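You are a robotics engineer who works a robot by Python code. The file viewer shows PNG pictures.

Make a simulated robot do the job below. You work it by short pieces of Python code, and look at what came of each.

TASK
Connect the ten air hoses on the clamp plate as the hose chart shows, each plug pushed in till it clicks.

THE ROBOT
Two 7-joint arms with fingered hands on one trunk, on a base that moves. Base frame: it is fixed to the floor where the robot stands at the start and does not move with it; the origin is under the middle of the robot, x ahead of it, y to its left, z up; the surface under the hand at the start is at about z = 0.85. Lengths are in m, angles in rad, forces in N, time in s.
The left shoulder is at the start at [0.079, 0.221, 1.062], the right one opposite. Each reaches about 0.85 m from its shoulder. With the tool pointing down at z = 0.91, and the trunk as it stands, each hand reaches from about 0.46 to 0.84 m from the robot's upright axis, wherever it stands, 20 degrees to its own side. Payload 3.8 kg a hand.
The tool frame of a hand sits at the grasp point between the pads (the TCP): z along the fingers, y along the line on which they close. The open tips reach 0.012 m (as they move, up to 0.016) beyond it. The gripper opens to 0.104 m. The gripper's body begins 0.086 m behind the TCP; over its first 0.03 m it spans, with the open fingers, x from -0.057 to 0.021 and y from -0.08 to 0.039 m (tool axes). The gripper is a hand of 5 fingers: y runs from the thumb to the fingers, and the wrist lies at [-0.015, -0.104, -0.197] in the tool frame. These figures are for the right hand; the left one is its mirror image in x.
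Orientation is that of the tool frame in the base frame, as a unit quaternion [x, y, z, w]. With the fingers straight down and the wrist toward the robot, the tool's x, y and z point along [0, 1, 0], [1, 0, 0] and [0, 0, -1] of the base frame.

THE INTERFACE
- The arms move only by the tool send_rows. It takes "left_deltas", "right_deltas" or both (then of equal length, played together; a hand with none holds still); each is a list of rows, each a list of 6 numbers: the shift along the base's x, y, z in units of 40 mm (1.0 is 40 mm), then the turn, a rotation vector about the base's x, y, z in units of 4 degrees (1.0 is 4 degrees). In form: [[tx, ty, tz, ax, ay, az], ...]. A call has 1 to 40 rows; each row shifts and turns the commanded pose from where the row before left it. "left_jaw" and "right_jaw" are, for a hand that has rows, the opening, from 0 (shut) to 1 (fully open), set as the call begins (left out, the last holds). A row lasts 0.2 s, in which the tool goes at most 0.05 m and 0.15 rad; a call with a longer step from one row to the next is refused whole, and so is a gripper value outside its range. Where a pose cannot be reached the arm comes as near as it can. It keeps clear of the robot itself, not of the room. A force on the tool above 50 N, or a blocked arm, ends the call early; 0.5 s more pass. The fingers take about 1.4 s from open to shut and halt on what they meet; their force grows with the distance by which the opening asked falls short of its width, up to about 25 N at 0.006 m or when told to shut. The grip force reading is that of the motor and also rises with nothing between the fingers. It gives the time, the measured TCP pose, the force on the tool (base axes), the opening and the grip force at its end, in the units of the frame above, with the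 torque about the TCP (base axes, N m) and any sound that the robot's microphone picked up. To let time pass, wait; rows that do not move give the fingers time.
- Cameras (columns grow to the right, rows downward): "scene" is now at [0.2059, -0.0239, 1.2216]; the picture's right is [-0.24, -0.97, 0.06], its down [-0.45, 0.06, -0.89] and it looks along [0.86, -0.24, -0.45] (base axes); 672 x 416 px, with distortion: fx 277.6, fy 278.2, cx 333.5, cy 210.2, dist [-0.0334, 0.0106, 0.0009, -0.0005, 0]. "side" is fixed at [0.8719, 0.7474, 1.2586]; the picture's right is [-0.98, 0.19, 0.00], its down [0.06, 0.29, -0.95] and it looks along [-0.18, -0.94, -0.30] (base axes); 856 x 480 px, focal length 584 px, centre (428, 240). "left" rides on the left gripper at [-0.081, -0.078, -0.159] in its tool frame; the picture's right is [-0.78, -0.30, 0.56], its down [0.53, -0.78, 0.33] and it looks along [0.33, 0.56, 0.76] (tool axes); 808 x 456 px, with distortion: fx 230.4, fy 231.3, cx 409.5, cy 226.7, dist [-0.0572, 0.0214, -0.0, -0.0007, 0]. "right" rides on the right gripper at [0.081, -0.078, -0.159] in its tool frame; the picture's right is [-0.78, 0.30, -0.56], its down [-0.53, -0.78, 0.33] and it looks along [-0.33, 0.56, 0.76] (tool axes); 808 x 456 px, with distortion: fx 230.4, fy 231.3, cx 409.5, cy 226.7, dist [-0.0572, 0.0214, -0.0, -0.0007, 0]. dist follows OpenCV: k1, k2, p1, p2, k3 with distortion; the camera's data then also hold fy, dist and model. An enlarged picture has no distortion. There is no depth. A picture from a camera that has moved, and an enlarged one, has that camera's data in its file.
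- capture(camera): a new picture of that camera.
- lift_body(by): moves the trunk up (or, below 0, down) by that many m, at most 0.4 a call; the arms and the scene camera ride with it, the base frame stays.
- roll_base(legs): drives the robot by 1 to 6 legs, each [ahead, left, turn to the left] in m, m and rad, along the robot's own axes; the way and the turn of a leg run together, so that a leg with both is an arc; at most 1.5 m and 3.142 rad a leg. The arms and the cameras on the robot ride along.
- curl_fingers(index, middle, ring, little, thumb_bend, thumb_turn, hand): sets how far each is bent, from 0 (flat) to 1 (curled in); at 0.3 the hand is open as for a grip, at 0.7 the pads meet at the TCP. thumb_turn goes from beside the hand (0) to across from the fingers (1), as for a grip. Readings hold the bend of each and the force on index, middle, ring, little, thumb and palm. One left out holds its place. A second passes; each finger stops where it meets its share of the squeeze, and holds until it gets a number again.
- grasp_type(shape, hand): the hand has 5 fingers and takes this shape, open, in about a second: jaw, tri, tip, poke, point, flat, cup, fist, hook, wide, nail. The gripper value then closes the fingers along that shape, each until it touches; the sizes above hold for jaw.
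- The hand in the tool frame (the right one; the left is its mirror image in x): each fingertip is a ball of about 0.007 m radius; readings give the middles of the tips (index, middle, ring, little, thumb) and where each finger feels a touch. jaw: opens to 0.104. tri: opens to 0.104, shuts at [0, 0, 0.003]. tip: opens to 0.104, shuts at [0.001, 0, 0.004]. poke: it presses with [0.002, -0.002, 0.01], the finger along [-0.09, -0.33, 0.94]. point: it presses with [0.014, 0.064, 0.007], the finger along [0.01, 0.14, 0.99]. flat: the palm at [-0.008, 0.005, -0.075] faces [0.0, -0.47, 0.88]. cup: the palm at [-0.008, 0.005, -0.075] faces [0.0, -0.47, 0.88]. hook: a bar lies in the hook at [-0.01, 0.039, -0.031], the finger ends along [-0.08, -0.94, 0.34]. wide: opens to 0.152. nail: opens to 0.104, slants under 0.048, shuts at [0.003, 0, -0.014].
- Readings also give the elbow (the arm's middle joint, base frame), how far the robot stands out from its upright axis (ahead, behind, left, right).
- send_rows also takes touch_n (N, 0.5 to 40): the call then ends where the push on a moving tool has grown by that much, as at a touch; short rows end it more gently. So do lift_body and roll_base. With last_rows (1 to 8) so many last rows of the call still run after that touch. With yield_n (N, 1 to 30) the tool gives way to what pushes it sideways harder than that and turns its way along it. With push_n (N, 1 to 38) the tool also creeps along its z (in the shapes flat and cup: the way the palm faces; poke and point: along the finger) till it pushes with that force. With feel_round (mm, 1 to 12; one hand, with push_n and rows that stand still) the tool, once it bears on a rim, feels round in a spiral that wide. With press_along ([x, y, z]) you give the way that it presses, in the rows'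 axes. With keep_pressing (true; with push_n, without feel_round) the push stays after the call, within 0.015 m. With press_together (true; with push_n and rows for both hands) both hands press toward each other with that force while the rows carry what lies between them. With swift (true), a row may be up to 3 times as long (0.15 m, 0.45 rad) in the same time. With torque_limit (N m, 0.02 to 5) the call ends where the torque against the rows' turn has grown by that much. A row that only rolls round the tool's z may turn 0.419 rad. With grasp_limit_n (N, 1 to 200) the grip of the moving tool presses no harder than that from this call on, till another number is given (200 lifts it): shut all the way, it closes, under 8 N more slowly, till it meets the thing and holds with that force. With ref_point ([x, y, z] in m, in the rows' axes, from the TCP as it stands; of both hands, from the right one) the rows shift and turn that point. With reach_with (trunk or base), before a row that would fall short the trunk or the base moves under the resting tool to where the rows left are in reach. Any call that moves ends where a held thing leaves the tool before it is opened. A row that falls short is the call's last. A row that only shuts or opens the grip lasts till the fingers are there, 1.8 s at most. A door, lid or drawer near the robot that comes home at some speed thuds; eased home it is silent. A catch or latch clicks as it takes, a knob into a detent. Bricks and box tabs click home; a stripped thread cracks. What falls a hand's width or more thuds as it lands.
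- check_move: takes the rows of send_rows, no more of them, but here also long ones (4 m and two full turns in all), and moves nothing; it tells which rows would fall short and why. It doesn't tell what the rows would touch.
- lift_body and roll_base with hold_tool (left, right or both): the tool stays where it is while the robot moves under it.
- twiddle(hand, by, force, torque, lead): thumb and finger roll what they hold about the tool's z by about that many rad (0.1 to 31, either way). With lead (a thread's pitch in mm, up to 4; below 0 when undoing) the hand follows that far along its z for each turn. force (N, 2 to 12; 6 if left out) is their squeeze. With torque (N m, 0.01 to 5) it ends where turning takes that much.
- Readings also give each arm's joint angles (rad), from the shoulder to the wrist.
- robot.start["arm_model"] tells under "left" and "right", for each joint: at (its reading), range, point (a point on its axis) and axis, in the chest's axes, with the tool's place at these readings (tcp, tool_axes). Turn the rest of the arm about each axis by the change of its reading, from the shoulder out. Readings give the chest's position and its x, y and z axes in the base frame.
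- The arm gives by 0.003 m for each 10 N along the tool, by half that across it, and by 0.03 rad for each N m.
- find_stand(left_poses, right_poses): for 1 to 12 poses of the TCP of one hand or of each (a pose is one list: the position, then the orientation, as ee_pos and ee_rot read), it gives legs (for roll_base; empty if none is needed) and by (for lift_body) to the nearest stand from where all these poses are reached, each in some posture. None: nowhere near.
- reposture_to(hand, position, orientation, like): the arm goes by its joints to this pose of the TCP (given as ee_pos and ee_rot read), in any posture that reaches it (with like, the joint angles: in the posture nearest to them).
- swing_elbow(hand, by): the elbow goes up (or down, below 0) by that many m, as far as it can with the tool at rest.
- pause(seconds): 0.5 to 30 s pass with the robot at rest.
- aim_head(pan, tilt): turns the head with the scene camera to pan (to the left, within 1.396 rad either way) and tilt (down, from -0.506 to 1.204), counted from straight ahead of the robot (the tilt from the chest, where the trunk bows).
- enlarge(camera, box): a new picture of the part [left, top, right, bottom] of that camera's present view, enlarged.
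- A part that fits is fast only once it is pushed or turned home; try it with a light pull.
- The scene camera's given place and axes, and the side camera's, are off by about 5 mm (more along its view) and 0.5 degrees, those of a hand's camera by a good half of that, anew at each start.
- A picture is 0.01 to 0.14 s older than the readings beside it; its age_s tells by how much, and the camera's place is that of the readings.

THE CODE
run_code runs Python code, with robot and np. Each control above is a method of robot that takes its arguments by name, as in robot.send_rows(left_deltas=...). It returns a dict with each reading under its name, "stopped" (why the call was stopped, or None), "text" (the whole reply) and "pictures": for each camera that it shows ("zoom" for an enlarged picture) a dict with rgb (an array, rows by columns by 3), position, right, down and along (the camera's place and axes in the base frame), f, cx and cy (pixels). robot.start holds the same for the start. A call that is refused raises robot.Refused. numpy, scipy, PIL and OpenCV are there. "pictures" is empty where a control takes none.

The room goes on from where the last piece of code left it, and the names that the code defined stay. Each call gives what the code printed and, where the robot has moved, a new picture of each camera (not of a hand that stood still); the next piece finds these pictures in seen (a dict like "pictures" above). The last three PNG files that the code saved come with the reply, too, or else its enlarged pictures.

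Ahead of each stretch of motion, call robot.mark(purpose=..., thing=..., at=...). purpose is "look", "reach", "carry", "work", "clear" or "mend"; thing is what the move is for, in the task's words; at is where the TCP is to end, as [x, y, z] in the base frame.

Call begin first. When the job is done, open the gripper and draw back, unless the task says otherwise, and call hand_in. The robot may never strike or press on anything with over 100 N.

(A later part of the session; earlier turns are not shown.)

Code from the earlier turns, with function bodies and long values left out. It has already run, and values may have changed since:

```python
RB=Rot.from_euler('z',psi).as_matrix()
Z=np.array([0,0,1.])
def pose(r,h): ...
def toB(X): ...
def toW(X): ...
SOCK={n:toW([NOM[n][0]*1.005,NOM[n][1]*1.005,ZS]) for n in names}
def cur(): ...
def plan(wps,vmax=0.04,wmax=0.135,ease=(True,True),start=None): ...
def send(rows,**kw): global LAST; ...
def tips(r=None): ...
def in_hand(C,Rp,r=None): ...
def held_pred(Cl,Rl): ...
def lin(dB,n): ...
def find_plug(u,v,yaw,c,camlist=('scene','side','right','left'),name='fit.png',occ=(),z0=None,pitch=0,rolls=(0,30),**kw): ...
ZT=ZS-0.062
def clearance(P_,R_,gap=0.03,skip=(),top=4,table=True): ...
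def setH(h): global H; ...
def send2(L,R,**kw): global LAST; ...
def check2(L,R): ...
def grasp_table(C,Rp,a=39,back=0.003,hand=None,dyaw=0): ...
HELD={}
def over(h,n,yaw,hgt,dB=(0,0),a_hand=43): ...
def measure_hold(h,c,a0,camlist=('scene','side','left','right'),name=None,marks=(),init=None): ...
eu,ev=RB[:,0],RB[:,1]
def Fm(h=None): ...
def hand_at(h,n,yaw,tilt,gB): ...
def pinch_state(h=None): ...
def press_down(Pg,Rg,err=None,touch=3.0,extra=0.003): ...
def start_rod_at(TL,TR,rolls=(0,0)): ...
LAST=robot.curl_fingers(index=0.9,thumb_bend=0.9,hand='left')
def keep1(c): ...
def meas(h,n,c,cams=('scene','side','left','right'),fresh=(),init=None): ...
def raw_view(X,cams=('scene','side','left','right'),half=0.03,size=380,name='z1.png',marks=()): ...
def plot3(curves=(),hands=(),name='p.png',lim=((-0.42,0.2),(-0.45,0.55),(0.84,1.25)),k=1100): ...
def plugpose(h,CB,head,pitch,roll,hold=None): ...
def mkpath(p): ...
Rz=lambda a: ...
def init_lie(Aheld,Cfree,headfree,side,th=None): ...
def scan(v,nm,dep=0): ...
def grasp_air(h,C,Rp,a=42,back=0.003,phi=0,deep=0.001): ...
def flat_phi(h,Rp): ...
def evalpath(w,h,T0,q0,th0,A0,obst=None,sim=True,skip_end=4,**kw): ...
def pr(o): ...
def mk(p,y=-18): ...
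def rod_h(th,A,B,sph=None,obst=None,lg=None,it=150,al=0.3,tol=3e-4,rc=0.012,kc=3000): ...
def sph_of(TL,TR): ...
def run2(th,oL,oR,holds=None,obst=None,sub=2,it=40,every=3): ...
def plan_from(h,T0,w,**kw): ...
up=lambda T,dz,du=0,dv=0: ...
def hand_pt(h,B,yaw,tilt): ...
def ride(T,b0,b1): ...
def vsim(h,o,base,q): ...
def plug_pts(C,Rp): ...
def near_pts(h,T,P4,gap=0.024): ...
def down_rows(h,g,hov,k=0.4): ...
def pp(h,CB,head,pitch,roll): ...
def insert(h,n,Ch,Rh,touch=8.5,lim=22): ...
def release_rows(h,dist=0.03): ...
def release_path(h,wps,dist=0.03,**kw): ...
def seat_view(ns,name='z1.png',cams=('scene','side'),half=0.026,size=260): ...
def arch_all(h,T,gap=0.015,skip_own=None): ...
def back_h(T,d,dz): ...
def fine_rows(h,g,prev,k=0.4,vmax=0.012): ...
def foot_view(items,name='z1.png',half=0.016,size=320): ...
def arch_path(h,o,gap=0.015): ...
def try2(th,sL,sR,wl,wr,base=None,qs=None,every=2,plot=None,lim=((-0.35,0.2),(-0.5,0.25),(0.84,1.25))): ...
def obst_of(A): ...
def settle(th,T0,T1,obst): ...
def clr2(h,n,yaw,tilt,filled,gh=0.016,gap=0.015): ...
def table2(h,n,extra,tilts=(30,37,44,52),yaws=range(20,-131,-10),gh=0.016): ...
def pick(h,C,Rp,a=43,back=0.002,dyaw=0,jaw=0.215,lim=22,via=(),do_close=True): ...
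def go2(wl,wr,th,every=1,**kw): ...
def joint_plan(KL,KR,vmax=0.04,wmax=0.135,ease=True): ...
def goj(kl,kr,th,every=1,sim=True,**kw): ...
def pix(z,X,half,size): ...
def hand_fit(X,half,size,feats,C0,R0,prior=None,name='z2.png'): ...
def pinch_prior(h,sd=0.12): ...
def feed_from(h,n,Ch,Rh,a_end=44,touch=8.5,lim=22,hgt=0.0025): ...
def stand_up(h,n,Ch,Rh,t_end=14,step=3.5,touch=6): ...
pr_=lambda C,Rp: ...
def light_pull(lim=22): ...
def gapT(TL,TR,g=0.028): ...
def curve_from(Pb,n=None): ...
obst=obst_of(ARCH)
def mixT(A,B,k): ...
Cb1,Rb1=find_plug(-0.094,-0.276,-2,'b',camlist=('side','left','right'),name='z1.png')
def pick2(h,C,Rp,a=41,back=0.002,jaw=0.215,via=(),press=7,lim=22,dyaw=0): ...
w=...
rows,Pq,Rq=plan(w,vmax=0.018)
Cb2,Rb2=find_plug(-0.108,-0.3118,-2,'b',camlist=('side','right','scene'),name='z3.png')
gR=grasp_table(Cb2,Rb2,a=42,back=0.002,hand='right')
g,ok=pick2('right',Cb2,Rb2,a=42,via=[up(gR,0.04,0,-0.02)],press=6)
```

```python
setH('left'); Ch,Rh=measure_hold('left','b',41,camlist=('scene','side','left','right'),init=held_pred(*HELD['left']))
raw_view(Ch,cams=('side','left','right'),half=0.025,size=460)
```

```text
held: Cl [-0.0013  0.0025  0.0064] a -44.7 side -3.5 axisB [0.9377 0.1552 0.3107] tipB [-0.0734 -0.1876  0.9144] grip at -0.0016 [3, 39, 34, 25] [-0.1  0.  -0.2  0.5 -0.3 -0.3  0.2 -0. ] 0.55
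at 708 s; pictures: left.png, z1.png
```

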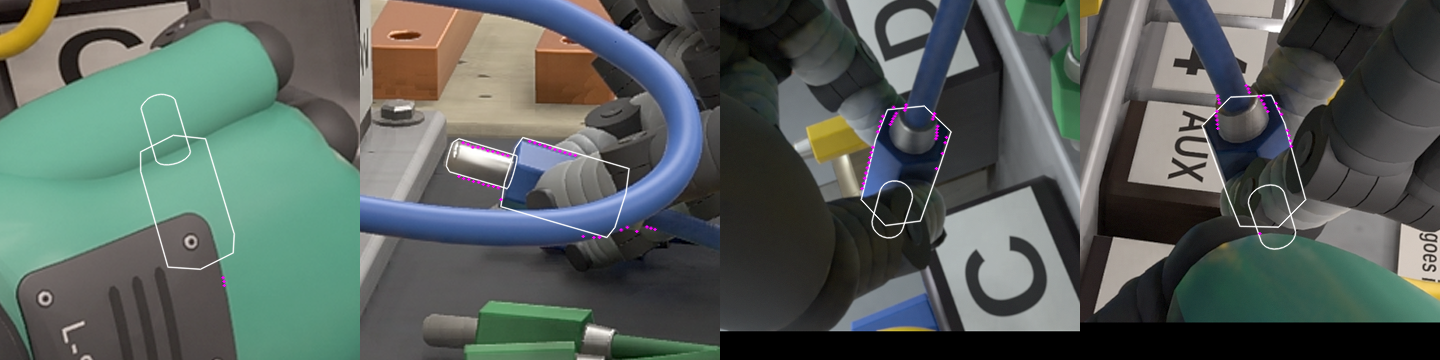

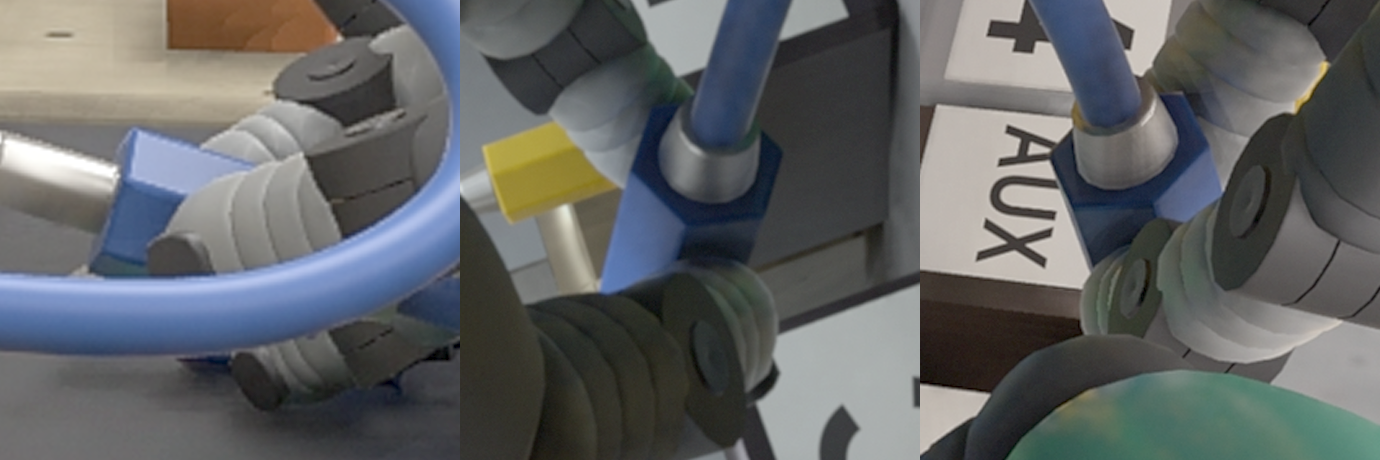

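```python
setH('right'); HELD['right']=in_hand(Cb2+Z*0.001,Rb2)
HL0=HELD['left']
TL,TR=pose(LAST,'left'),pose(LAST,'right')
th0=start_rod_at(TL,TR); th0,X0=run2(th0,(None,[TL[0]]*2,[TL[1]]*2),(None,[TR[0]]*2,[TR[1]]*2),obst=obst)
for zz,uL,uR,w_,hd,pt in ((1.0,-0.10,-0.07,0.30,30,-35),(1.03,-0.10,-0.06,0.32,35,-40),(1.0,-0.10,-0.06,0.38,50,-25),(1.03,-0.10,-0.06,0.38,50,-30)):
    vL=-0.26+w_/2-0.01; vR=vL-w_
    kl=[pp('left',[-0.102,-0.165,0.94],14,-22,0),pp('left',[uL,vL,zz],hd,pt,0)]
    kr=[pp('right',[-0.092,-0.335,0.915],-10,-16,0),pp('right',[uR,vR,zz],-hd,pt,0)]
    print(zz,w_,hd,pt); L,R,th1,X1=goj(kl,kr,th0)
```

```text
myL [1] myR [3] end [1.0, 1.0, -1.0, -2.0, 3.0, -1.0] U [-0.35 -0.25  0.85] contact 0
1.0 0.3 30 -35
   myL [2, 2, 2, 3, 3, 2, 2, 3, 3] myR [3, 3, 2, 2, 2, 2, 2, 2, 2] end [4.0, 3.0, -5.0, -2.0, 2.0, -3.0] U [-0.24 -0.28  0.84] contact 0
   left q6 -1.06..-0.73 q4 2.23 q2 0.65 [ 0.43  0.65 -0.65  2.23 -0.36 -1.06 -0.49] {} (0.0683, 'C', 'idxT')
   right q6 -0.66..-0.58 q4 1.94 q2 0.41 [ 0.45  0.41 -0.52  1.93 -0.14 -0.61 -0.88] {} (0.0494, 'plate', 'idxT')
   gap 0.025 9 rows
1.03 0.32 35 -40
   myL [2, 2, 2, 3, 3, 2, 3, 3, 3, 3] myR [3, 3, 2, 2, 2, 2, 2, 2, 2, 2] end [4.0, 3.0, -6.0, -3.0, 2.0, -4.0] U [-0.2  -0.28  0.85] contact 0
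   left q6 -1.16..-0.73 q4 2.23 q2 0.61 [ 0.47  0.61 -0.67  2.23 -0.47 -1.16 -0.51] {} (0.0683, 'C', 'idxT')
   right q6 -0.66..-0.59 q4 1.94 q2 0.33 [ 0.48  0.33 -0.5   1.9  -0.31 -0.63 -0.87] {} (0.0494, 'plate', 'idxT')
   gap 0.025 10 rows
1.0 0.38 50 -25
   myL [2, 2, 3, 3, 3, 4, 4, 4, 4, 4] myR [3, 3, 3, 3, 3, 4, 4, 4, 4, 3] end [3.0, 4.0, -6.0, -1.0, 3.0, -4.0] U [-0.2  -0.28  0.85] contact 0
   left q6 -1.45..-0.74 q4 2.19 q2 0.50 [ 0.54  0.5  -0.64  2.15 -0.4  -1.45 -0.41] {} (0.0684, 'C', 'idxT')
   right q6 -0.99..-0.58 q4 1.93 q2 0.26 [ 0.58  0.26 -0.52  1.83 -0.36 -0.99 -0.67] {} (0.0495, 'plate', 'idxT')
   gap 0.025 10 rows
1.03 0.38 50 -30
   myL [2, 2, 3, 3, 3, 4, 4, 4, 4, 4, 3] myR [3, 3, 3, 3, 3, 3, 4, 4, 4, 3, 2] end [3.0, 3.0, -6.0, -1.0, 2.0, -4.0] U [-0.19 -0.28  0.87] contact 0
   left q6 -1.47..-0.73 q4 2.20 q2 0.49 [ 0.58  0.49 -0.66  2.17 -0.44 -1.47 -0.47] {} (0.0683, 'C', 'idxT')
   right q6 -0.98..-0.59 q4 1.94 q2 0.25 [ 0.6   0.25 -0.52  1.86 -0.41 -0.98 -0.71] {} (0.0494, 'plate', 'idxT')
   gap 0.025 11 rows
at 708 s; pictures: none, as the robot has not moved
```

```python
kl=[pp('left',[-0.101,-0.188,0.912],9,-18,0),pp('left',[-0.102,-0.16,0.945],17,-26,0),pp('left',[-0.10,-0.09,1.025],45,-37,0)]
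kr=[pp('right',[-0.096,-0.313,0.868],-3,-3,0),pp('right',[-0.090,-0.340,0.92],-13,-19,0),pp('right',[-0.06,-0.445,1.025],-45,-36,0)]
L,R,th1,X1=goj(kl,kr,th0,vmax=0.022,wmax=0.1)
if check2(L,R):
    robot.mark(purpose='carry',thing='blue air hose for valve 3 to clamp D',at=[float(x) for x in kl[-1][0]])
    send2(L+[[0]*6],R+[[0]*6],left_jaw=0.04,right_jaw=0.0,grasp_limit_n=20); pinch_state('left'); pinch_state('right')
```

```text
myL [2, 2, 2, 2, 2, 2, 2, 2, 2, 3, 3, 3, 3, 3] myR [2, 2, 2, 2, 2, 2, 2, 2, 2, 2, 2, 2, 2, 2] end [4.0, 3.0, -6.0, -2.0, 2.0, -4.0] U [-0.18 -0.28  0.85] contact 0
   left q6 -1.32..-0.73 q4 2.20 q2 0.51 [ 0.49  0.51 -0.67  2.18 -0.55 -1.32 -0.5 ] {} (0.0689, 'C', 'idxT')
   right q6 -0.80..-0.57 q4 1.93 q2 0.22 [ 0.5   0.22 -0.49  1.87 -0.47 -0.8  -0.79] {} (0.0498, 'plate', 'idxT')
   gap 0.023 14 rows
14 rows: ['every row is in reach']
t 711.4 stop: None []
   L [-0.1056 -0.0944  1.0263] F [-0.4  0.5  0.4] gap 0.012 ff [8.5, 0.0, 0.0, 0.0, 8.4, 0.0] q [ 0.49  0.5  -0.67  2.18 -0.55 -1.32 -0.51] elb [-0.47  0.11  0.94]
   R [-0.0639 -0.4425  1.0238] F [-0.3  1.2 -0.6] gap 0.0098 ff [7.0, 0.1, 0.1, 0.0, 7.0, 0.1] q [ 0.51  0.24 -0.5   1.87 -0.46 -0.83 -0.77] elb [-0.55 -0.5   0.92]
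   left pinch: tips dx -0.0024 dy 0.0249 dz 0.0005 force 8.5 8.4
   right pinch: tips dx 0.0000 dy 0.0229 dz 0.0028 force 7.0 7.0
at 711 s; pictures: scene, right, left, side
```

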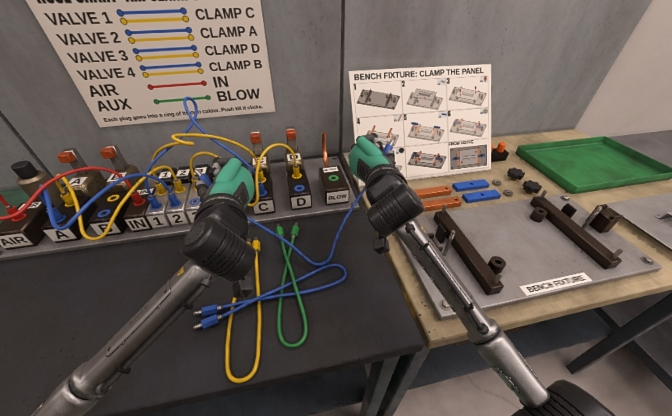

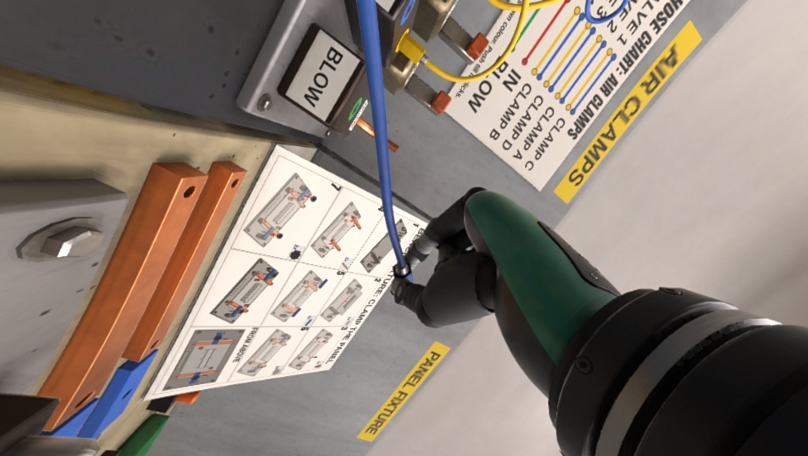

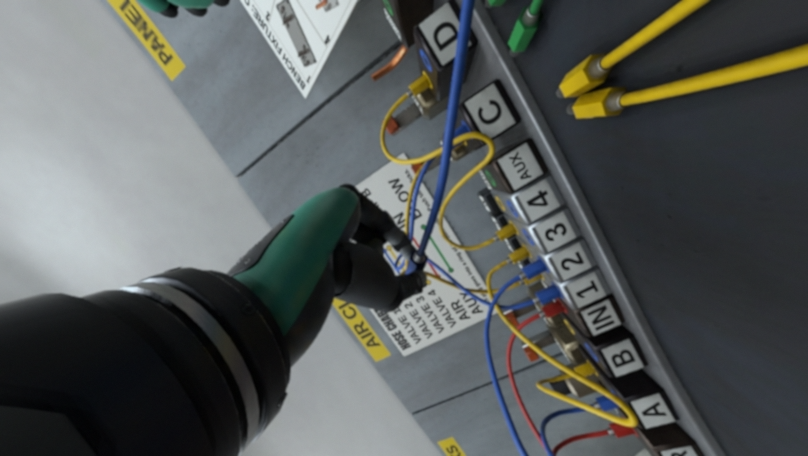

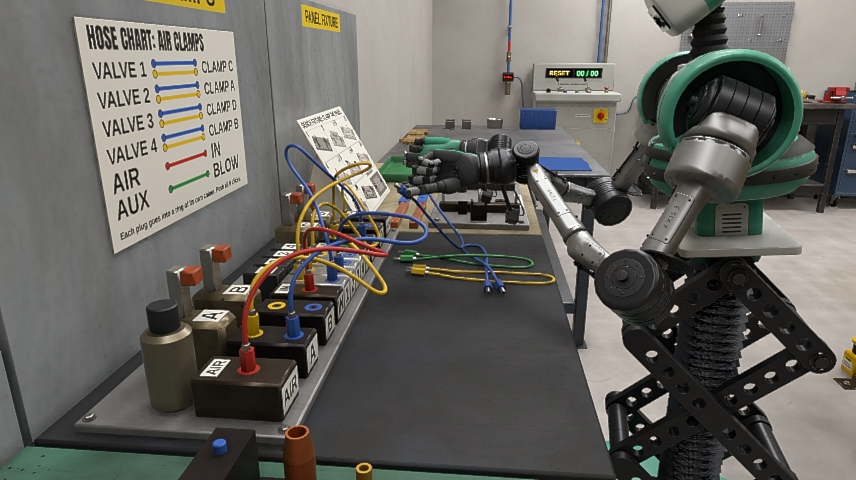

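```python
raw_view(toW([-0.2,-0.28,0.86]),cams=('scene','side'),half=0.08,size=600)
ChL,RhL=measure_hold('left','b',44,camlist=('scene','side','left'),init=held_pred(*HELD['left']) if not setH('left') else None)
setH('right'); ChR,RhR=measure_hold('right','b',44,camlist=('scene','side','right'),init=held_pred(*HELD['right']))
```

```text
held: Cl [-0.0013  0.0016  0.0074] a -47.2 side -2.9 axisB [0.5525 0.5402 0.6348] tipB [-0.0838 -0.0755  1.0417] grip at -0.0018 [37, 47, 34] [-0.1  0.1 -0.1 -0.   0.  -0.1] 0.65
held: Cl [ 0.0001 -0.0006  0.0069] a 39.9 side -2.8 axisB [ 0.5429 -0.6102  0.5769] tipB [-0.0443 -0.4649  1.0393] grip at -0.0039 [34, 21, 21] [-0.1  0.   0.  -0.1 -0.2  0. ] 0.59
at 720 s; pictures: z1.png, left.png, right.png
```

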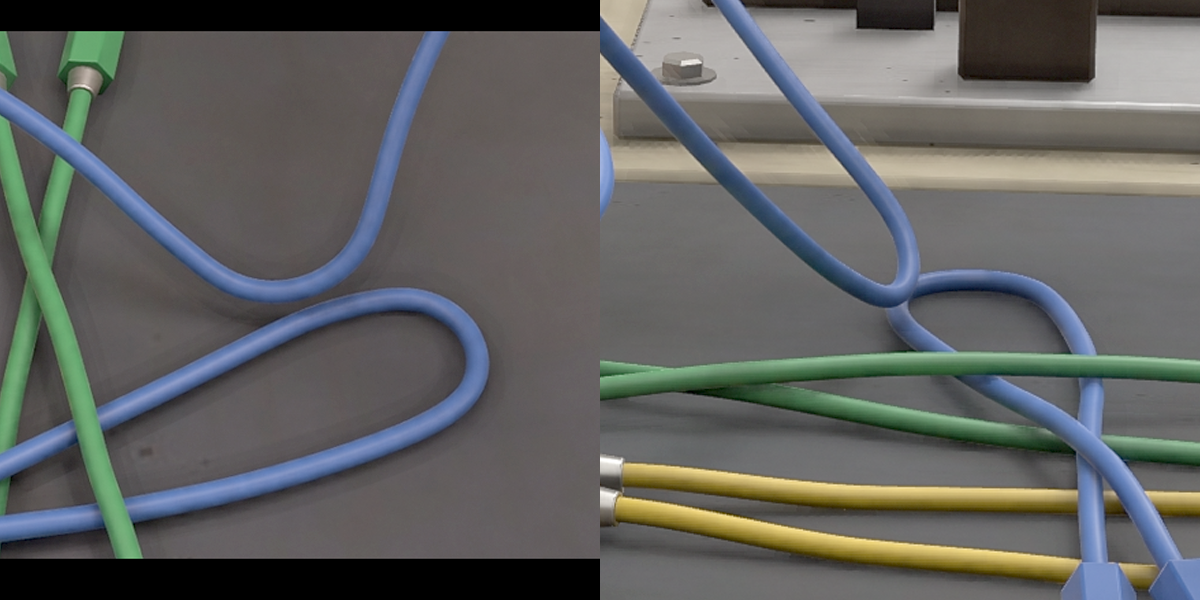

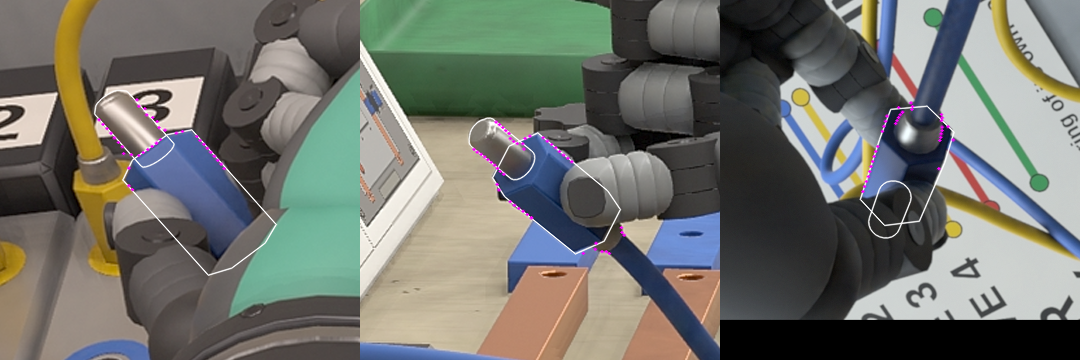

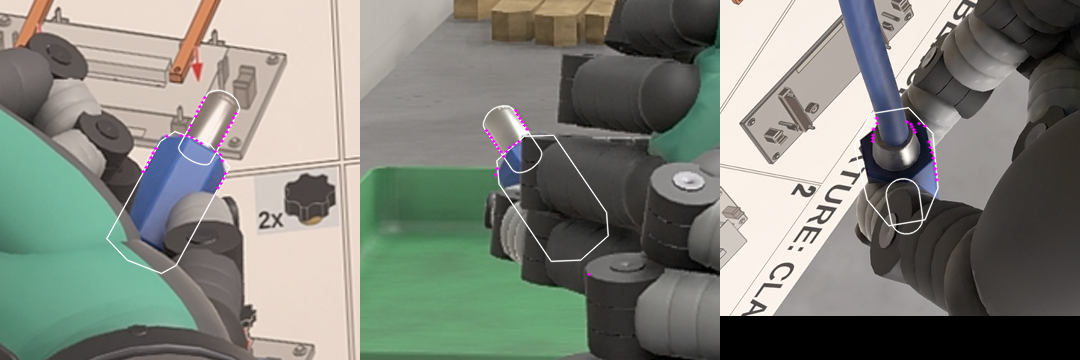

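```python
table2('left','3b',[],tilts=(37,44,52)); table2('right','Db',[],tilts=(37,44,52))
for h,n,ys in (('left','3b',range(-50,-121,-10)),('right','Db',range(0,-71,-10))):
    for y in ys: print(h,y,arch_all(h,hand_at(h,n,y,46,[0,0,0.016])),arch_all(h,hand_at(h,n,y,46,[0,0,0.045])))
```

```text
L 3b with []
        20   10    0  -10  -20  -30  -40  -50  -60  -70  -80  -90 -100 -110 -120 -130
  37     1   -4   -9   -9   -8   -5   -5   -6   -6    1    2    4    8    8    8    8
  44    -3   -6   -7   -8   -9   -7   -8  -10   -5    0    2    5    8    8    8    8
  52   -13   -6   -9  -11   -8   -9  -11   -9   -5   -0    2    5    8    8    8    8
R Db with []
        20   10    0  -10  -20  -30  -40  -50  -60  -70  -80  -90 -100 -110 -120 -130
  37     6    8    8    8    8    8    8    8    8    8    8    8    8    8    8    8
  44     6    8    8    8    8    8    8    8    8    8    8    8    8    8    8    8
  52     4    0   -0   -0   -0   -0    1    8    8    8    8    8    8    8    8    8
left -50 {'1b': (0.017, 'idx2'), 'Ay': (0.005, 'midE'), 'Ab': (-0.012, 'idx2')} {'1b': (0.017, 'idx2'), 'Ay': (0.011, 'mid2'), 'Ab': (-0.01, 'mid2')}
left -60 {'Ay': (0.016, 'midE'), 'Ab': (-0.004, 'idx2')} {'Ay': (0.018, 'mid2'), 'Ab': (-0.005, 'mid2')}
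left -70 {'Ab': (0.004, 'idx2')} {'Ab': (0.002, 'mid2')}
left -80 {'Ab': (0.011, 'idx2')} {'Ab': (0.008, 'idx2')}
left -90 {'Ab': (0.017, 'idx2')} {'Ab': (0.013, 'idx1')}
left -100 {} {'1y': (0.018, 'palmE'), 'Ab': (0.017, 'idx1')}
left -110 {} {'1y': (0.016, 'palmE')}
left -120 {} {'1y': (0.016, 'palm0')}
right 0 {} {}
right -10 {} {}
right -20 {} {}
right -30 {} {}
right -40 {} {}
right -50 {} {}
right -60 {} {}
right -70 {} {}
at 720 s; pictures: none, as the robot has not moved
```

```python
def variant(yR=-45,yL=-100,w2=0.32,r1=(30,28),p1=(-10,-10),hd=(45,45),show=False):
    kl=[pp('left',[-0.12,-0.095,1.035],hd[0],p1[0],r1[0]),pp('left',[-0.14,-0.09,1.035],42,20,55),hand_pt('left',[-0.135,-0.06,1.01],-50,37),hand_pt('left',[-0.07,-0.033,0.975],yL+8,42),over('left','3b',yL,0.013,a_hand=46)]
    kr=[pp('right',[-0.09,-0.44,1.035],-hd[1],p1[1],r1[1]),pp('right',[-0.125,-0.09-w2,1.035],-40,24,50),hand_pt('right',[-0.115,-0.355,1.01],-32,37),hand_pt('right',[-0.055,-0.295,0.978],yR,42),over('right','Db',yR,0.013,a_hand=45)]
    L,R,th2,X2=goj(kl,kr,th1,every=2)
    if show: plot3([(X2,'m')],[('left',kl[-1]),('right',kr[-1])],name='p.png',lim=((-0.3,0.15),(-0.45,0.2),(0.84,1.2)),k=1200)
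    return kl,kr,L,R,th2,X2
o1=variant(show=True); o2=variant(yR=-60); o3=variant(yR=-30,w2=0.35,r1=(40,40),p1=(-18,-18))
```

```text
myL [3, 6, 8, 10, 10, 10, 9, 7, 6, 4, 4, 3, 0, -4, -8, -10] myR [3, 5, 7, 9, 10, 10, 10, 9, 8, 7, 6, 7, 5, 4, 3, 2] end [-6.0, -10.0, 13.0, 7.0, 2.0, 14.0] U [-0.16 -0.15  0.97] contact 40
   left q6 -1.57..-0.74 q4 2.47 q2 -0.40 [ 0.71 -0.33  0.08  1.44 -1.24 -1.47  1.96] {} (0.0162, 'plug2b', 'idx0')
   right q6 -1.53..-0.72 q4 2.17 q2 -0.40 [ 0.66 -0.4  -0.19  1.42 -0.42 -1.04  1.16] {} (0.0336, 'plugDy', 'idxT')
   gap 0.04 31 rows
   myL [3, 6, 8, 10, 10, 10, 9, 7, 6, 4, 4, 3, -1, -4, -8, -10] myR [3, 5, 7, 9, 10, 10, 10, 9, 8, 7, 6, 6, 4, 1, -1, -1] end [-6.0, -10.0, 13.0, 7.0, -1.0, 14.0] U [-0.16 -0.14  0.96] contact 53
   left q6 -1.57..-0.74 q4 2.47 q2 -0.40 [ 0.71 -0.33  0.08  1.44 -1.24 -1.47  1.96] {} (0.0162, 'plug2b', 'idx0')
   right q6 -1.53..-0.72 q4 2.17 q2 -0.40 [ 0.69 -0.4  -0.33  1.34 -0.69 -1.15  1.57] {} (0.035, 'D', 'thT')
   gap 0.018 31 rows
   myL [3, 6, 8, 9, 10, 10, 10, 9, 8, 6, 4, 4, 1, -2, -6, -10] myR [3, 5, 6, 7, 9, 10, 11, 11, 10, 8, 7, 7, 7, 7, 6, 6] end [-7.0, -10.0, 12.0, 6.0, 6.0, 13.0] U [-0.16 -0.15  0.98] contact 49
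   left q6 -1.66..-0.66 q4 2.47 q2 -0.28 [ 0.71 -0.24 -0.01  1.44 -1.14 -1.54  1.99] {} (0.0162, 'plug2b', 'idx0')
   right q6 -1.55..-0.30 q4 2.16 q2 -0.29 [ 0.71 -0.29 -0.16  1.4  -0.03 -1.04  0.85] {} (0.0302, 'plugDy', 'idxT')
   gap 0.065 32 rows
at 720 s; pictures: p.png
```

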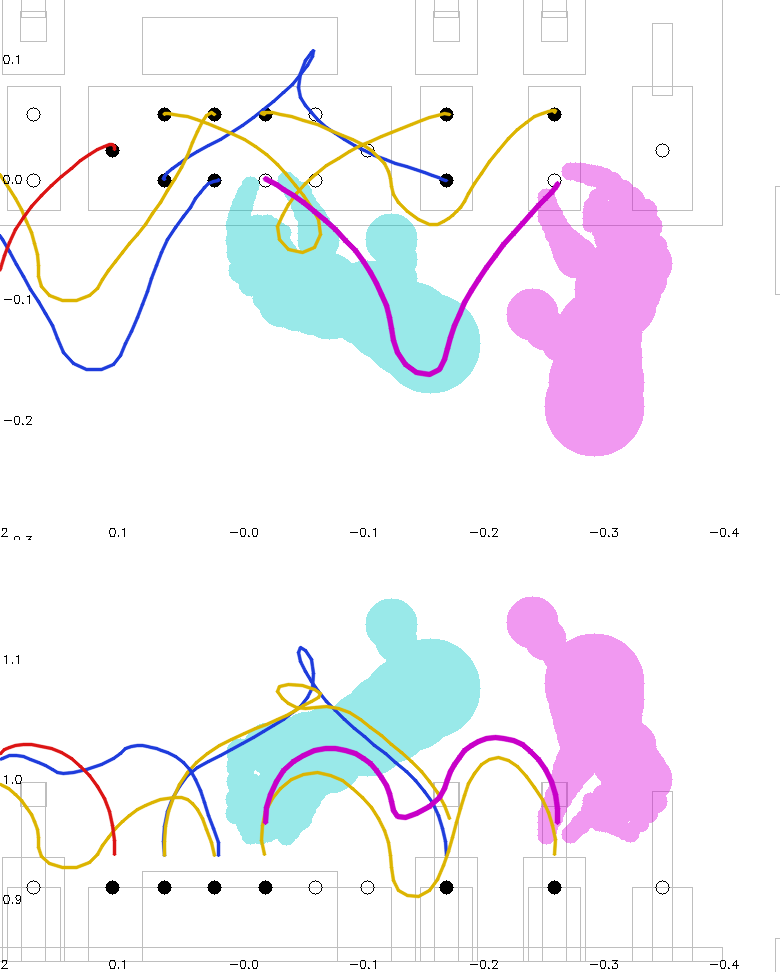

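```python
def var2(aL,bL,aR,bR,yl=-50,yr=-36,w=0.33,z=1.035):
    kl=[pp('left',[-0.105,-0.092,z],*aL),pp('left',[-0.115,-0.08,z],*bL),hand_pt('left',[-0.115,-0.055,1.005],yl,40)]
    kr=[pp('right',[-0.085,-0.44,z],*aR),pp('right',[-0.11,-0.08-w,z],*bR),hand_pt('right',[-0.10,-0.355,1.005],yr,40)]
    L,R,th2,X2=goj(kl,kr,th1,every=1); return kl,kr,L,R,th2,X2
oa=var2((45,-15,40),(42,18,72),(-45,-15,38),(-42,20,68))
ob=var2((42,-20,48),(36,12,80),(-42,-20,45),(-38,14,76))
oc=var2((50,-12,35),(55,22,62),(-50,-12,33),(-52,24,58),w=0.35)
```

```text
myL [3, 4, 6, 7, 8, 8, 9, 9, 9, 9, 8, 8, 7, 7, 6, 5, 5, 4, 4, 3, 3, 4, 4, 4] myR [3, 4, 5, 6, 7, 7, 8, 8, 9, 9, 8, 8, 8, 7, 7, 7, 6, 6, 6, 6, 6, 6, 7, 7] end [-7.0, 4.0, 13.0, 7.0, 7.0, 11.0] U [-0.25 -0.21  1.08] contact 0
   left q6 -1.50..-0.34 q4 2.38 q2 -0.40 [ 0.4  -0.4   0.14  2.26 -0.48 -1.5   0.8 ] {} (0.1161, 'valves', 'idxT')
   right q6 -1.46..-0.38 q4 2.14 q2 -0.40 [ 0.56 -0.4  -0.01  1.92 -0.19 -1.46  0.65] {} (0.0924, 'fixblock', 'camE')
   gap 0.124 24 rows
   myL [3, 4, 5, 6, 7, 8, 8, 9, 9, 9, 9, 8, 8, 7, 7, 6, 5, 5, 4, 4, 3, 3, 3, 4, 4, 4] myR [2, 3, 4, 5, 6, 7, 7, 8, 8, 8, 8, 8, 8, 7, 7, 7, 6, 6, 6, 6, 6, 6, 6, 6, 7, 7] end [-7.0, 4.0, 13.0, 7.0, 7.0, 11.0] U [-0.25 -0.21  1.08] contact 0
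   left q6 -1.51..0.01 q4 2.37 q2 -0.40 [ 0.4  -0.4   0.14  2.26 -0.48 -1.51  0.8 ] {} (0.1161, 'valves', 'idxT')
   right q6 -1.46..-0.08 q4 2.13 q2 -0.40 [ 0.56 -0.4  -0.01  1.92 -0.19 -1.46  0.65] {} (0.0686, 'fixblock', 'camE')
   gap 0.129 26 rows
   myL [3, 4, 6, 7, 8, 8, 9, 9, 9, 8, 8, 8, 7, 7, 6, 6, 5, 4, 4, 4, 4, 4, 4] myR [3, 4, 5, 6, 7, 8, 8, 9, 9, 9, 9, 9, 9, 8, 8, 8, 7, 7, 7, 6, 7, 7, 7] end [-7.0, 4.0, 13.0, 7.0, 7.0, 11.0] U [-0.25 -0.21  1.08] contact 0
   left q6 -1.51..-0.73 q4 2.37 q2 -0.40 [ 0.4  -0.4   0.14  2.26 -0.48 -1.51  0.8 ] {} (0.1161, 'valves', 'idxT')
   right q6 -1.46..-0.61 q4 2.15 q2 -0.40 [ 0.56 -0.4  -0.01  1.92 -0.19 -1.46  0.65] {} (0.0948, 'fixblock', 'camE')
   gap 0.114 23 rows
at 720 s; pictures: none, as the robot has not moved
```

```python
kl,kr,L,R,th2,X2=oc
if check2(L,R):
    robot.mark(purpose='carry',thing='blue air hose for valve 3 to clamp D',at=[float(x) for x in over('left','3b',-100,0.013,a_hand=46)[0]])
    send2(L+[[0]*6],R+[[0]*6],left_jaw=0.0,right_jaw=0.0,grasp_limit_n=22); pinch_state('left'); pinch_state('right')
    setH('left'); ChL,RhL=measure_hold('left','b',47,camlist=('scene','side','left','right'),init=held_pred(*HELD['left']))
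    setH('right'); ChR,RhR=measure_hold('right','b',44,camlist=('scene','side','right','left'),init=held_pred(*HELD['right']))
```

```text
23 rows: ['every row is in reach']
t 728.8 stop: None []
   L [-0.1157 -0.054   1.0084] F [0.2 0.1 0.7] gap 0.0132 ff [8.7, 0.1, 0.0, 0.0, 8.7, 0.1] q [ 0.39  0.23 -0.09  2.26 -0.11 -1.68  1.34] elb [-0.49  0.05  0.91]
   R [-0.1001 -0.3568  1.0048] F [ 0.3 -0.2 -0.1] gap 0.01 ff [7.8, 0.0, 0.0, 0.0, 7.8, 0.0] q [ 0.69  0.23 -0.41  1.91  0.24 -1.45  1.24] elb [-0.5  -0.51  0.95]
   left pinch: tips dx -0.0012 dy 0.0239 dz 0.0011 force 8.7 8.7
   right pinch: tips dx 0.0013 dy 0.0218 dz 0.0025 force 7.8 7.8
held: Cl [0.0004 0.0034 0.0066] a -55.2 side -0.1 axisB [-0.2066  0.1678 -0.9639] tipB [-0.1163 -0.0492  0.9761] grip at -0.0032 [50, 23, 31] [ 0.   0.  -0.2 -0.2 -0.1  0.2] 0.55
held: Cl [-0.0006 -0.0001  0.0063] a 46.2 side 1.7 axisB [-0.0479 -0.1092 -0.9929] tipB [-0.0995 -0.3569  0.9717] grip at -0.0032 [43, 9, 28] [-0.  -0.1  0.  -0.  -0.1  0. ] 0.63
at 729 s; pictures: scene, right, left, side, left.png, right.png
```

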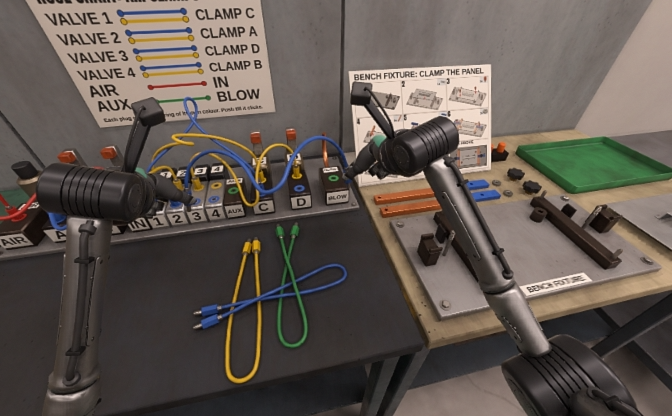

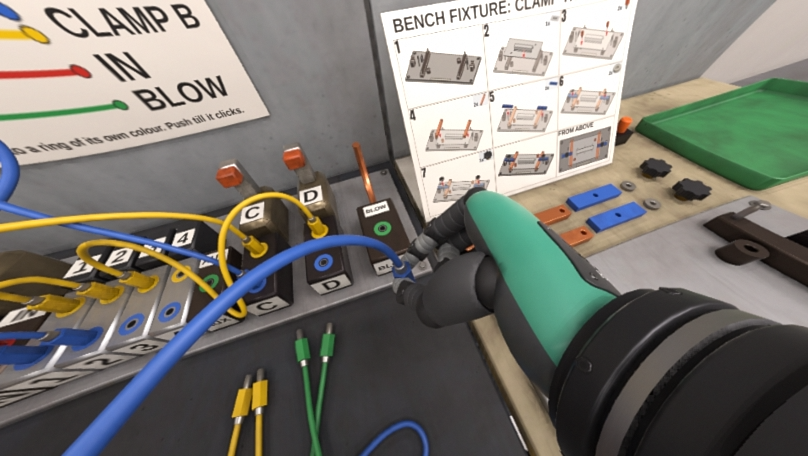

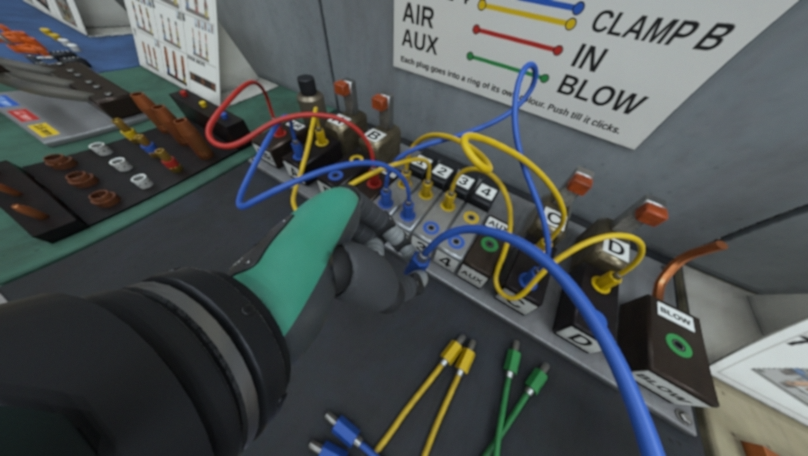

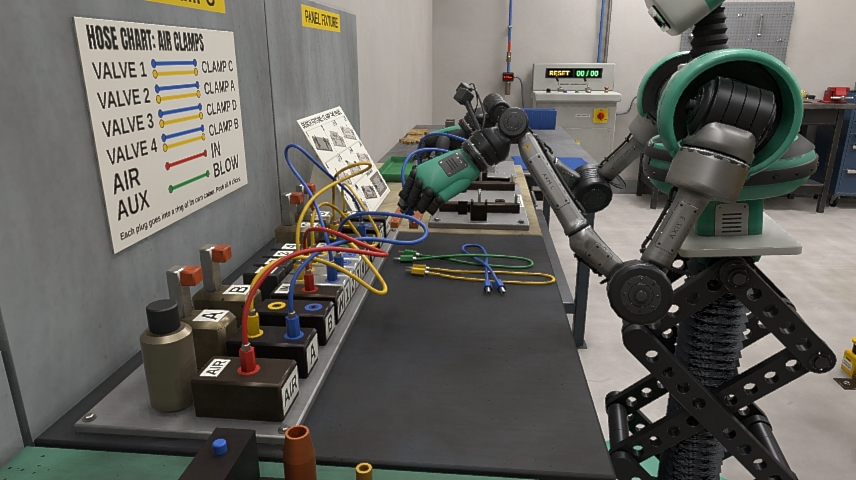

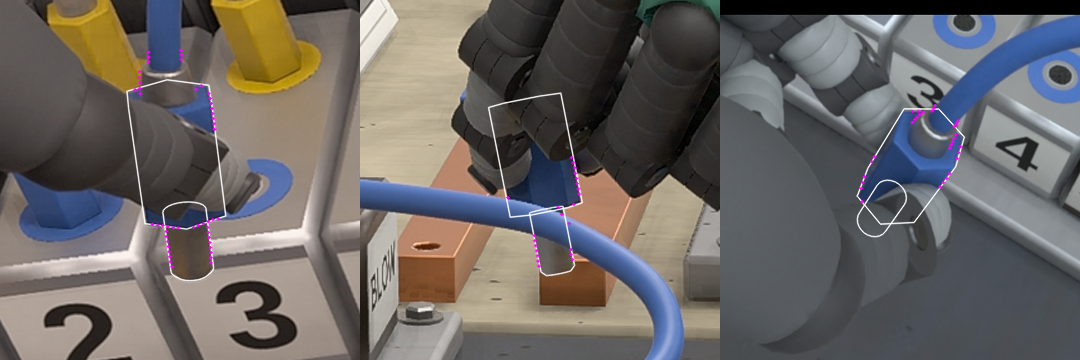

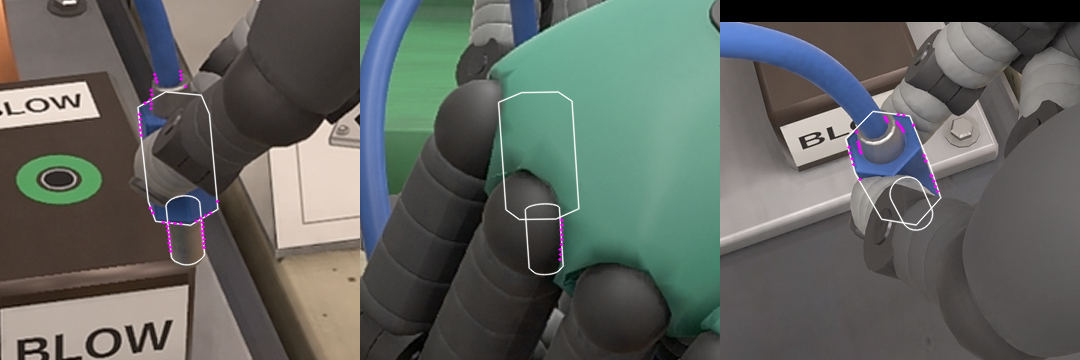

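```python
kl=[hand_pt('left',[-0.06,-0.033,0.972],-92,45),over('left','3b',-100,0.012,a_hand=49)]
kr=[hand_pt('right',[-0.045,-0.295,0.975],-43,44),over('right','Db',-44,0.011,a_hand=46)]
L,R,th3,X3=goj(kl,kr,th2,every=2)
if check2(L,R):
    send2(L+[[0]*6],R+[[0]*6],left_jaw=0.0,right_jaw=0.0,grasp_limit_n=22); pinch_state('left'); pinch_state('right')
    ChR,RhR,offR=meas('right','Db','b',cams=('scene','side','right','left'),fresh=('right',))
    ChL,RhL,offL=meas('left','3b','b',cams=('scene','side','left','right'),fresh=('left',))
```

```text
myL [2, -1, -4, -8, -10] myR [6, 5, 4, 3, 3] end [-4.0, -10.0, 13.0, 5.0, 3.0, 14.0] U [-0.15 -0.14  0.98] contact 55
   left q6 -1.79..-1.69 q4 2.25 q2 0.01 [ 0.72  0.01 -0.26  1.46 -0.84 -1.69  2.17] {'Ab': (0.019, 'idx1', 8)} (0.0161, 'plug2b', 'idx0')
   right q6 -1.44..-1.14 q4 1.91 q2 -0.05 [ 0.82 -0.05 -0.55  1.39 -0.06 -1.14  1.52] {} (0.0303, 'plugDy', 'idxT')
   gap 0.059 9 rows
9 rows: ['every row is in reach']
t 731.9 stop: None []
   L [-0.0012 -0.0245  0.9551] F [-0.9 -0.1  0.1] gap 0.0117 ff [8.9, 0.1, 0.1, 0.0, 9.1, 0.0] q [ 0.74  0.05 -0.31  1.46 -0.79 -1.72  2.19] elb [-0.41 -0.02  0.95]
   R [-0.0002 -0.2639  0.955 ] F [-0.7  0.1 -0.6] gap 0.0092 ff [8.6, 0.1, 0.0, 0.0, 8.7, 0.0] q [ 0.97  0.13 -0.81  1.39  0.11 -1.12  1.75] elb [-0.44 -0.48  1.  ]
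   left pinch: tips dx -0.0021 dy 0.0256 dz 0.0009 force 8.9 9.1
   right pinch: tips dx -0.0021 dy 0.0211 dz 0.0021 force 8.6 8.7
held: Cl [-0.0019  0.0002  0.0076] a 45.3 side -1.0 axisB [-0.0159  0.0404 -0.9991] tipB [ 0.0023 -0.2599  0.9204] grip at -0.0061 [31, 13, 29] [-0.4 -0.2  0.   0.2  0.5 -0.2] 0.61
  off [0.0023 0.0021 0.0097] tilt 2.5
held: Cl [0.0004 0.003  0.0088] a -43.1 side 5.3 axisB [ 0.08    0.1154 -0.9901] tipB [ 0.0068 -0.0171  0.9213] grip at -0.0050 [3, 24, 22, 44] [-0.1  0.   0.1  0.   0.4  0.3 -0.2  0. ] 0.73
  off [0.0068 0.0039 0.0105] tilt 8.1
at 737 s; pictures: scene, right, left, side, right.png, left.png
```

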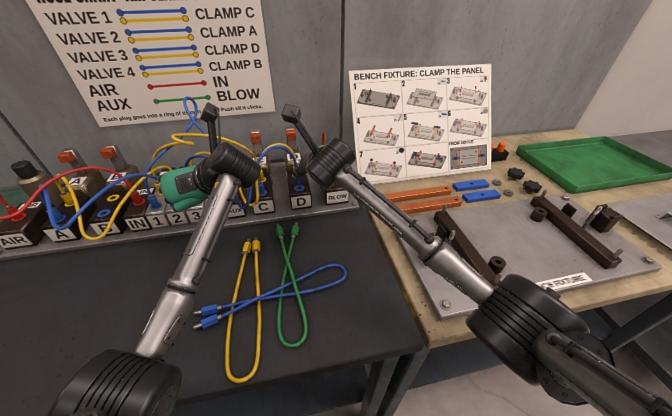

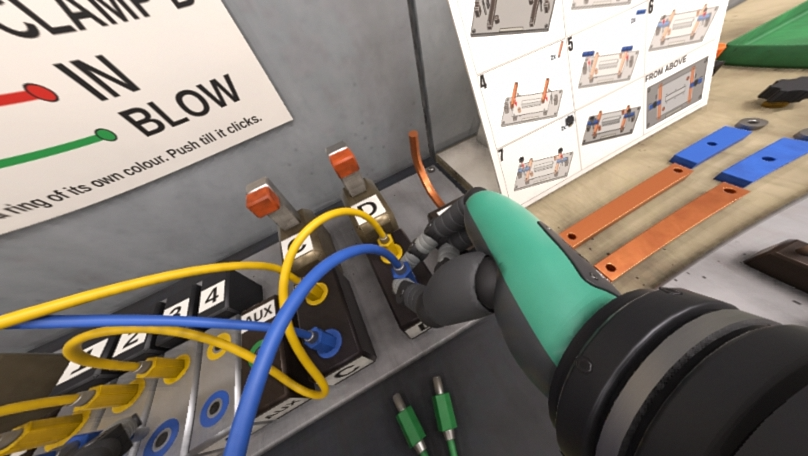

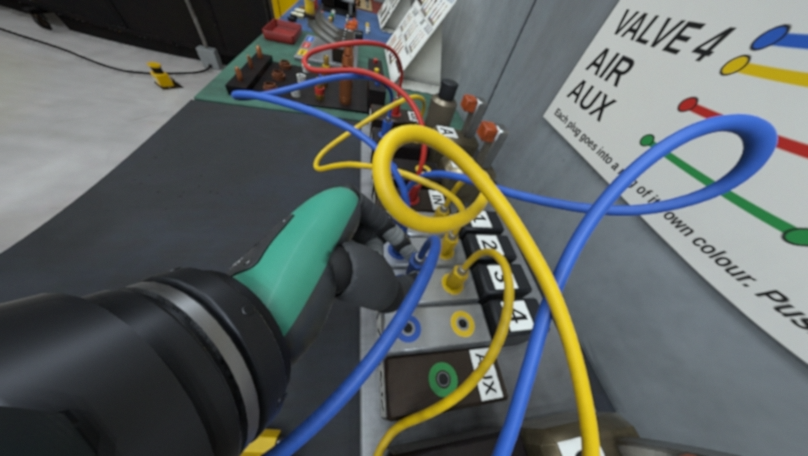

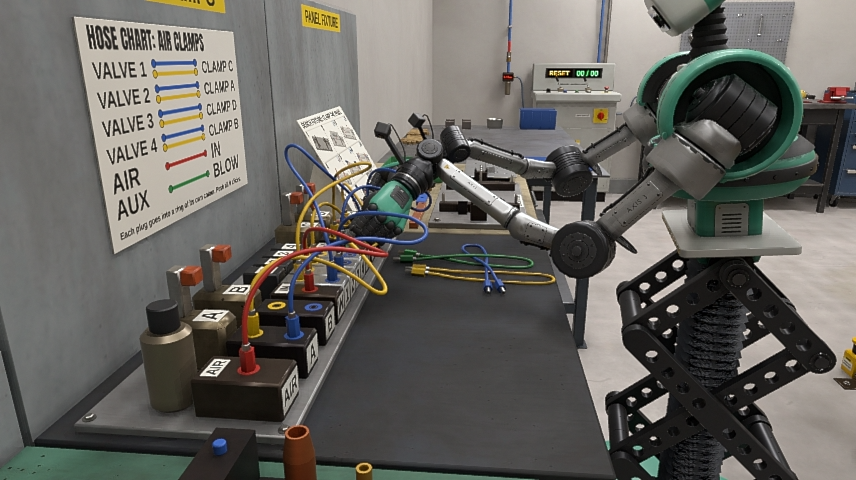

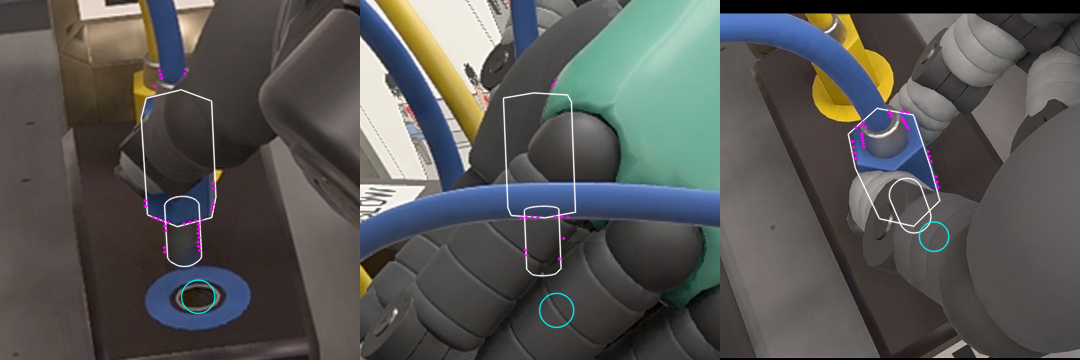

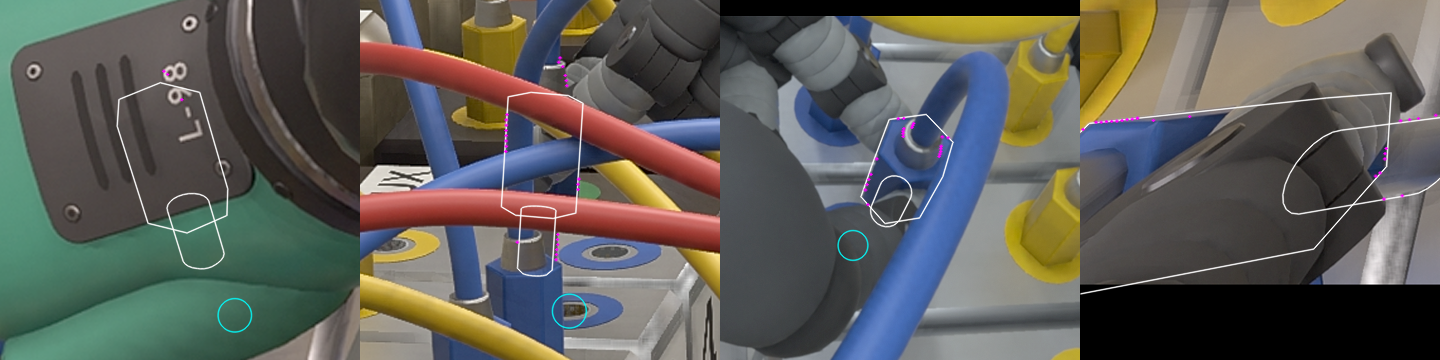

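```python
robot.mark(purpose='work',thing='blue plug into clamp D blue socket',at=[float(x) for x in pose(LAST,'right')[0]-Z*0.025])
off=insert('right','Db',ChR,RhR)
XL=SOCK['3b']+Z*0.025+RB@[0.003,0.002,0]
keep1('left'); keep1('right')
raw_view(XL,cams=('side','left','right'),half=0.035,size=500,marks=[SOCK['3b']])
raw_view(SOCK['Db']+Z*0.015,cams=('scene','right'),half=0.03,size=380,name='z2.png',marks=[SOCK['Db']])
```

```text
t 738.1 stop: None | tcpB [-0.0056 -0.2687  0.949 ] F [-0.8  0.2 -0.4] gap 0.0088 ff [7.6, 0.0, 0.0, 0.1, 7.6, 0.0] q [ 0.95  0.14 -0.81  1.41  0.1  -1.12  1.76] []
  mouth off [-0.0031 -0.0026  0.0037]
hand tilt 46.4 -> 44.0 [(0.0236, 'BLOW', 'lit2'), (0.021, 'D', 'idxT'), (0.0183, 'D', 'idxT'), (0.0156, 'D', 'idxT')] seated [(0.0083, 'D', 'idxT')]
t 740.8 stop: None | tcpB [-0.0026 -0.264   0.9358] F [ 2.1 -1.   3.1] gap 0.0084 ff [21.6, 0.0, 0.0, 0.0, 19.8, 0.0] q [ 0.96  0.12 -0.82  1.36  0.1  -1.13  1.74] []
   right pinch: tips dx 0.0014 dy 0.0209 dz 0.0023 force 21.6 19.8
  fed off [-0.0012  0.0012 -0.0097]
at 741 s; pictures: scene, right, side, z1.png, z2.png
```

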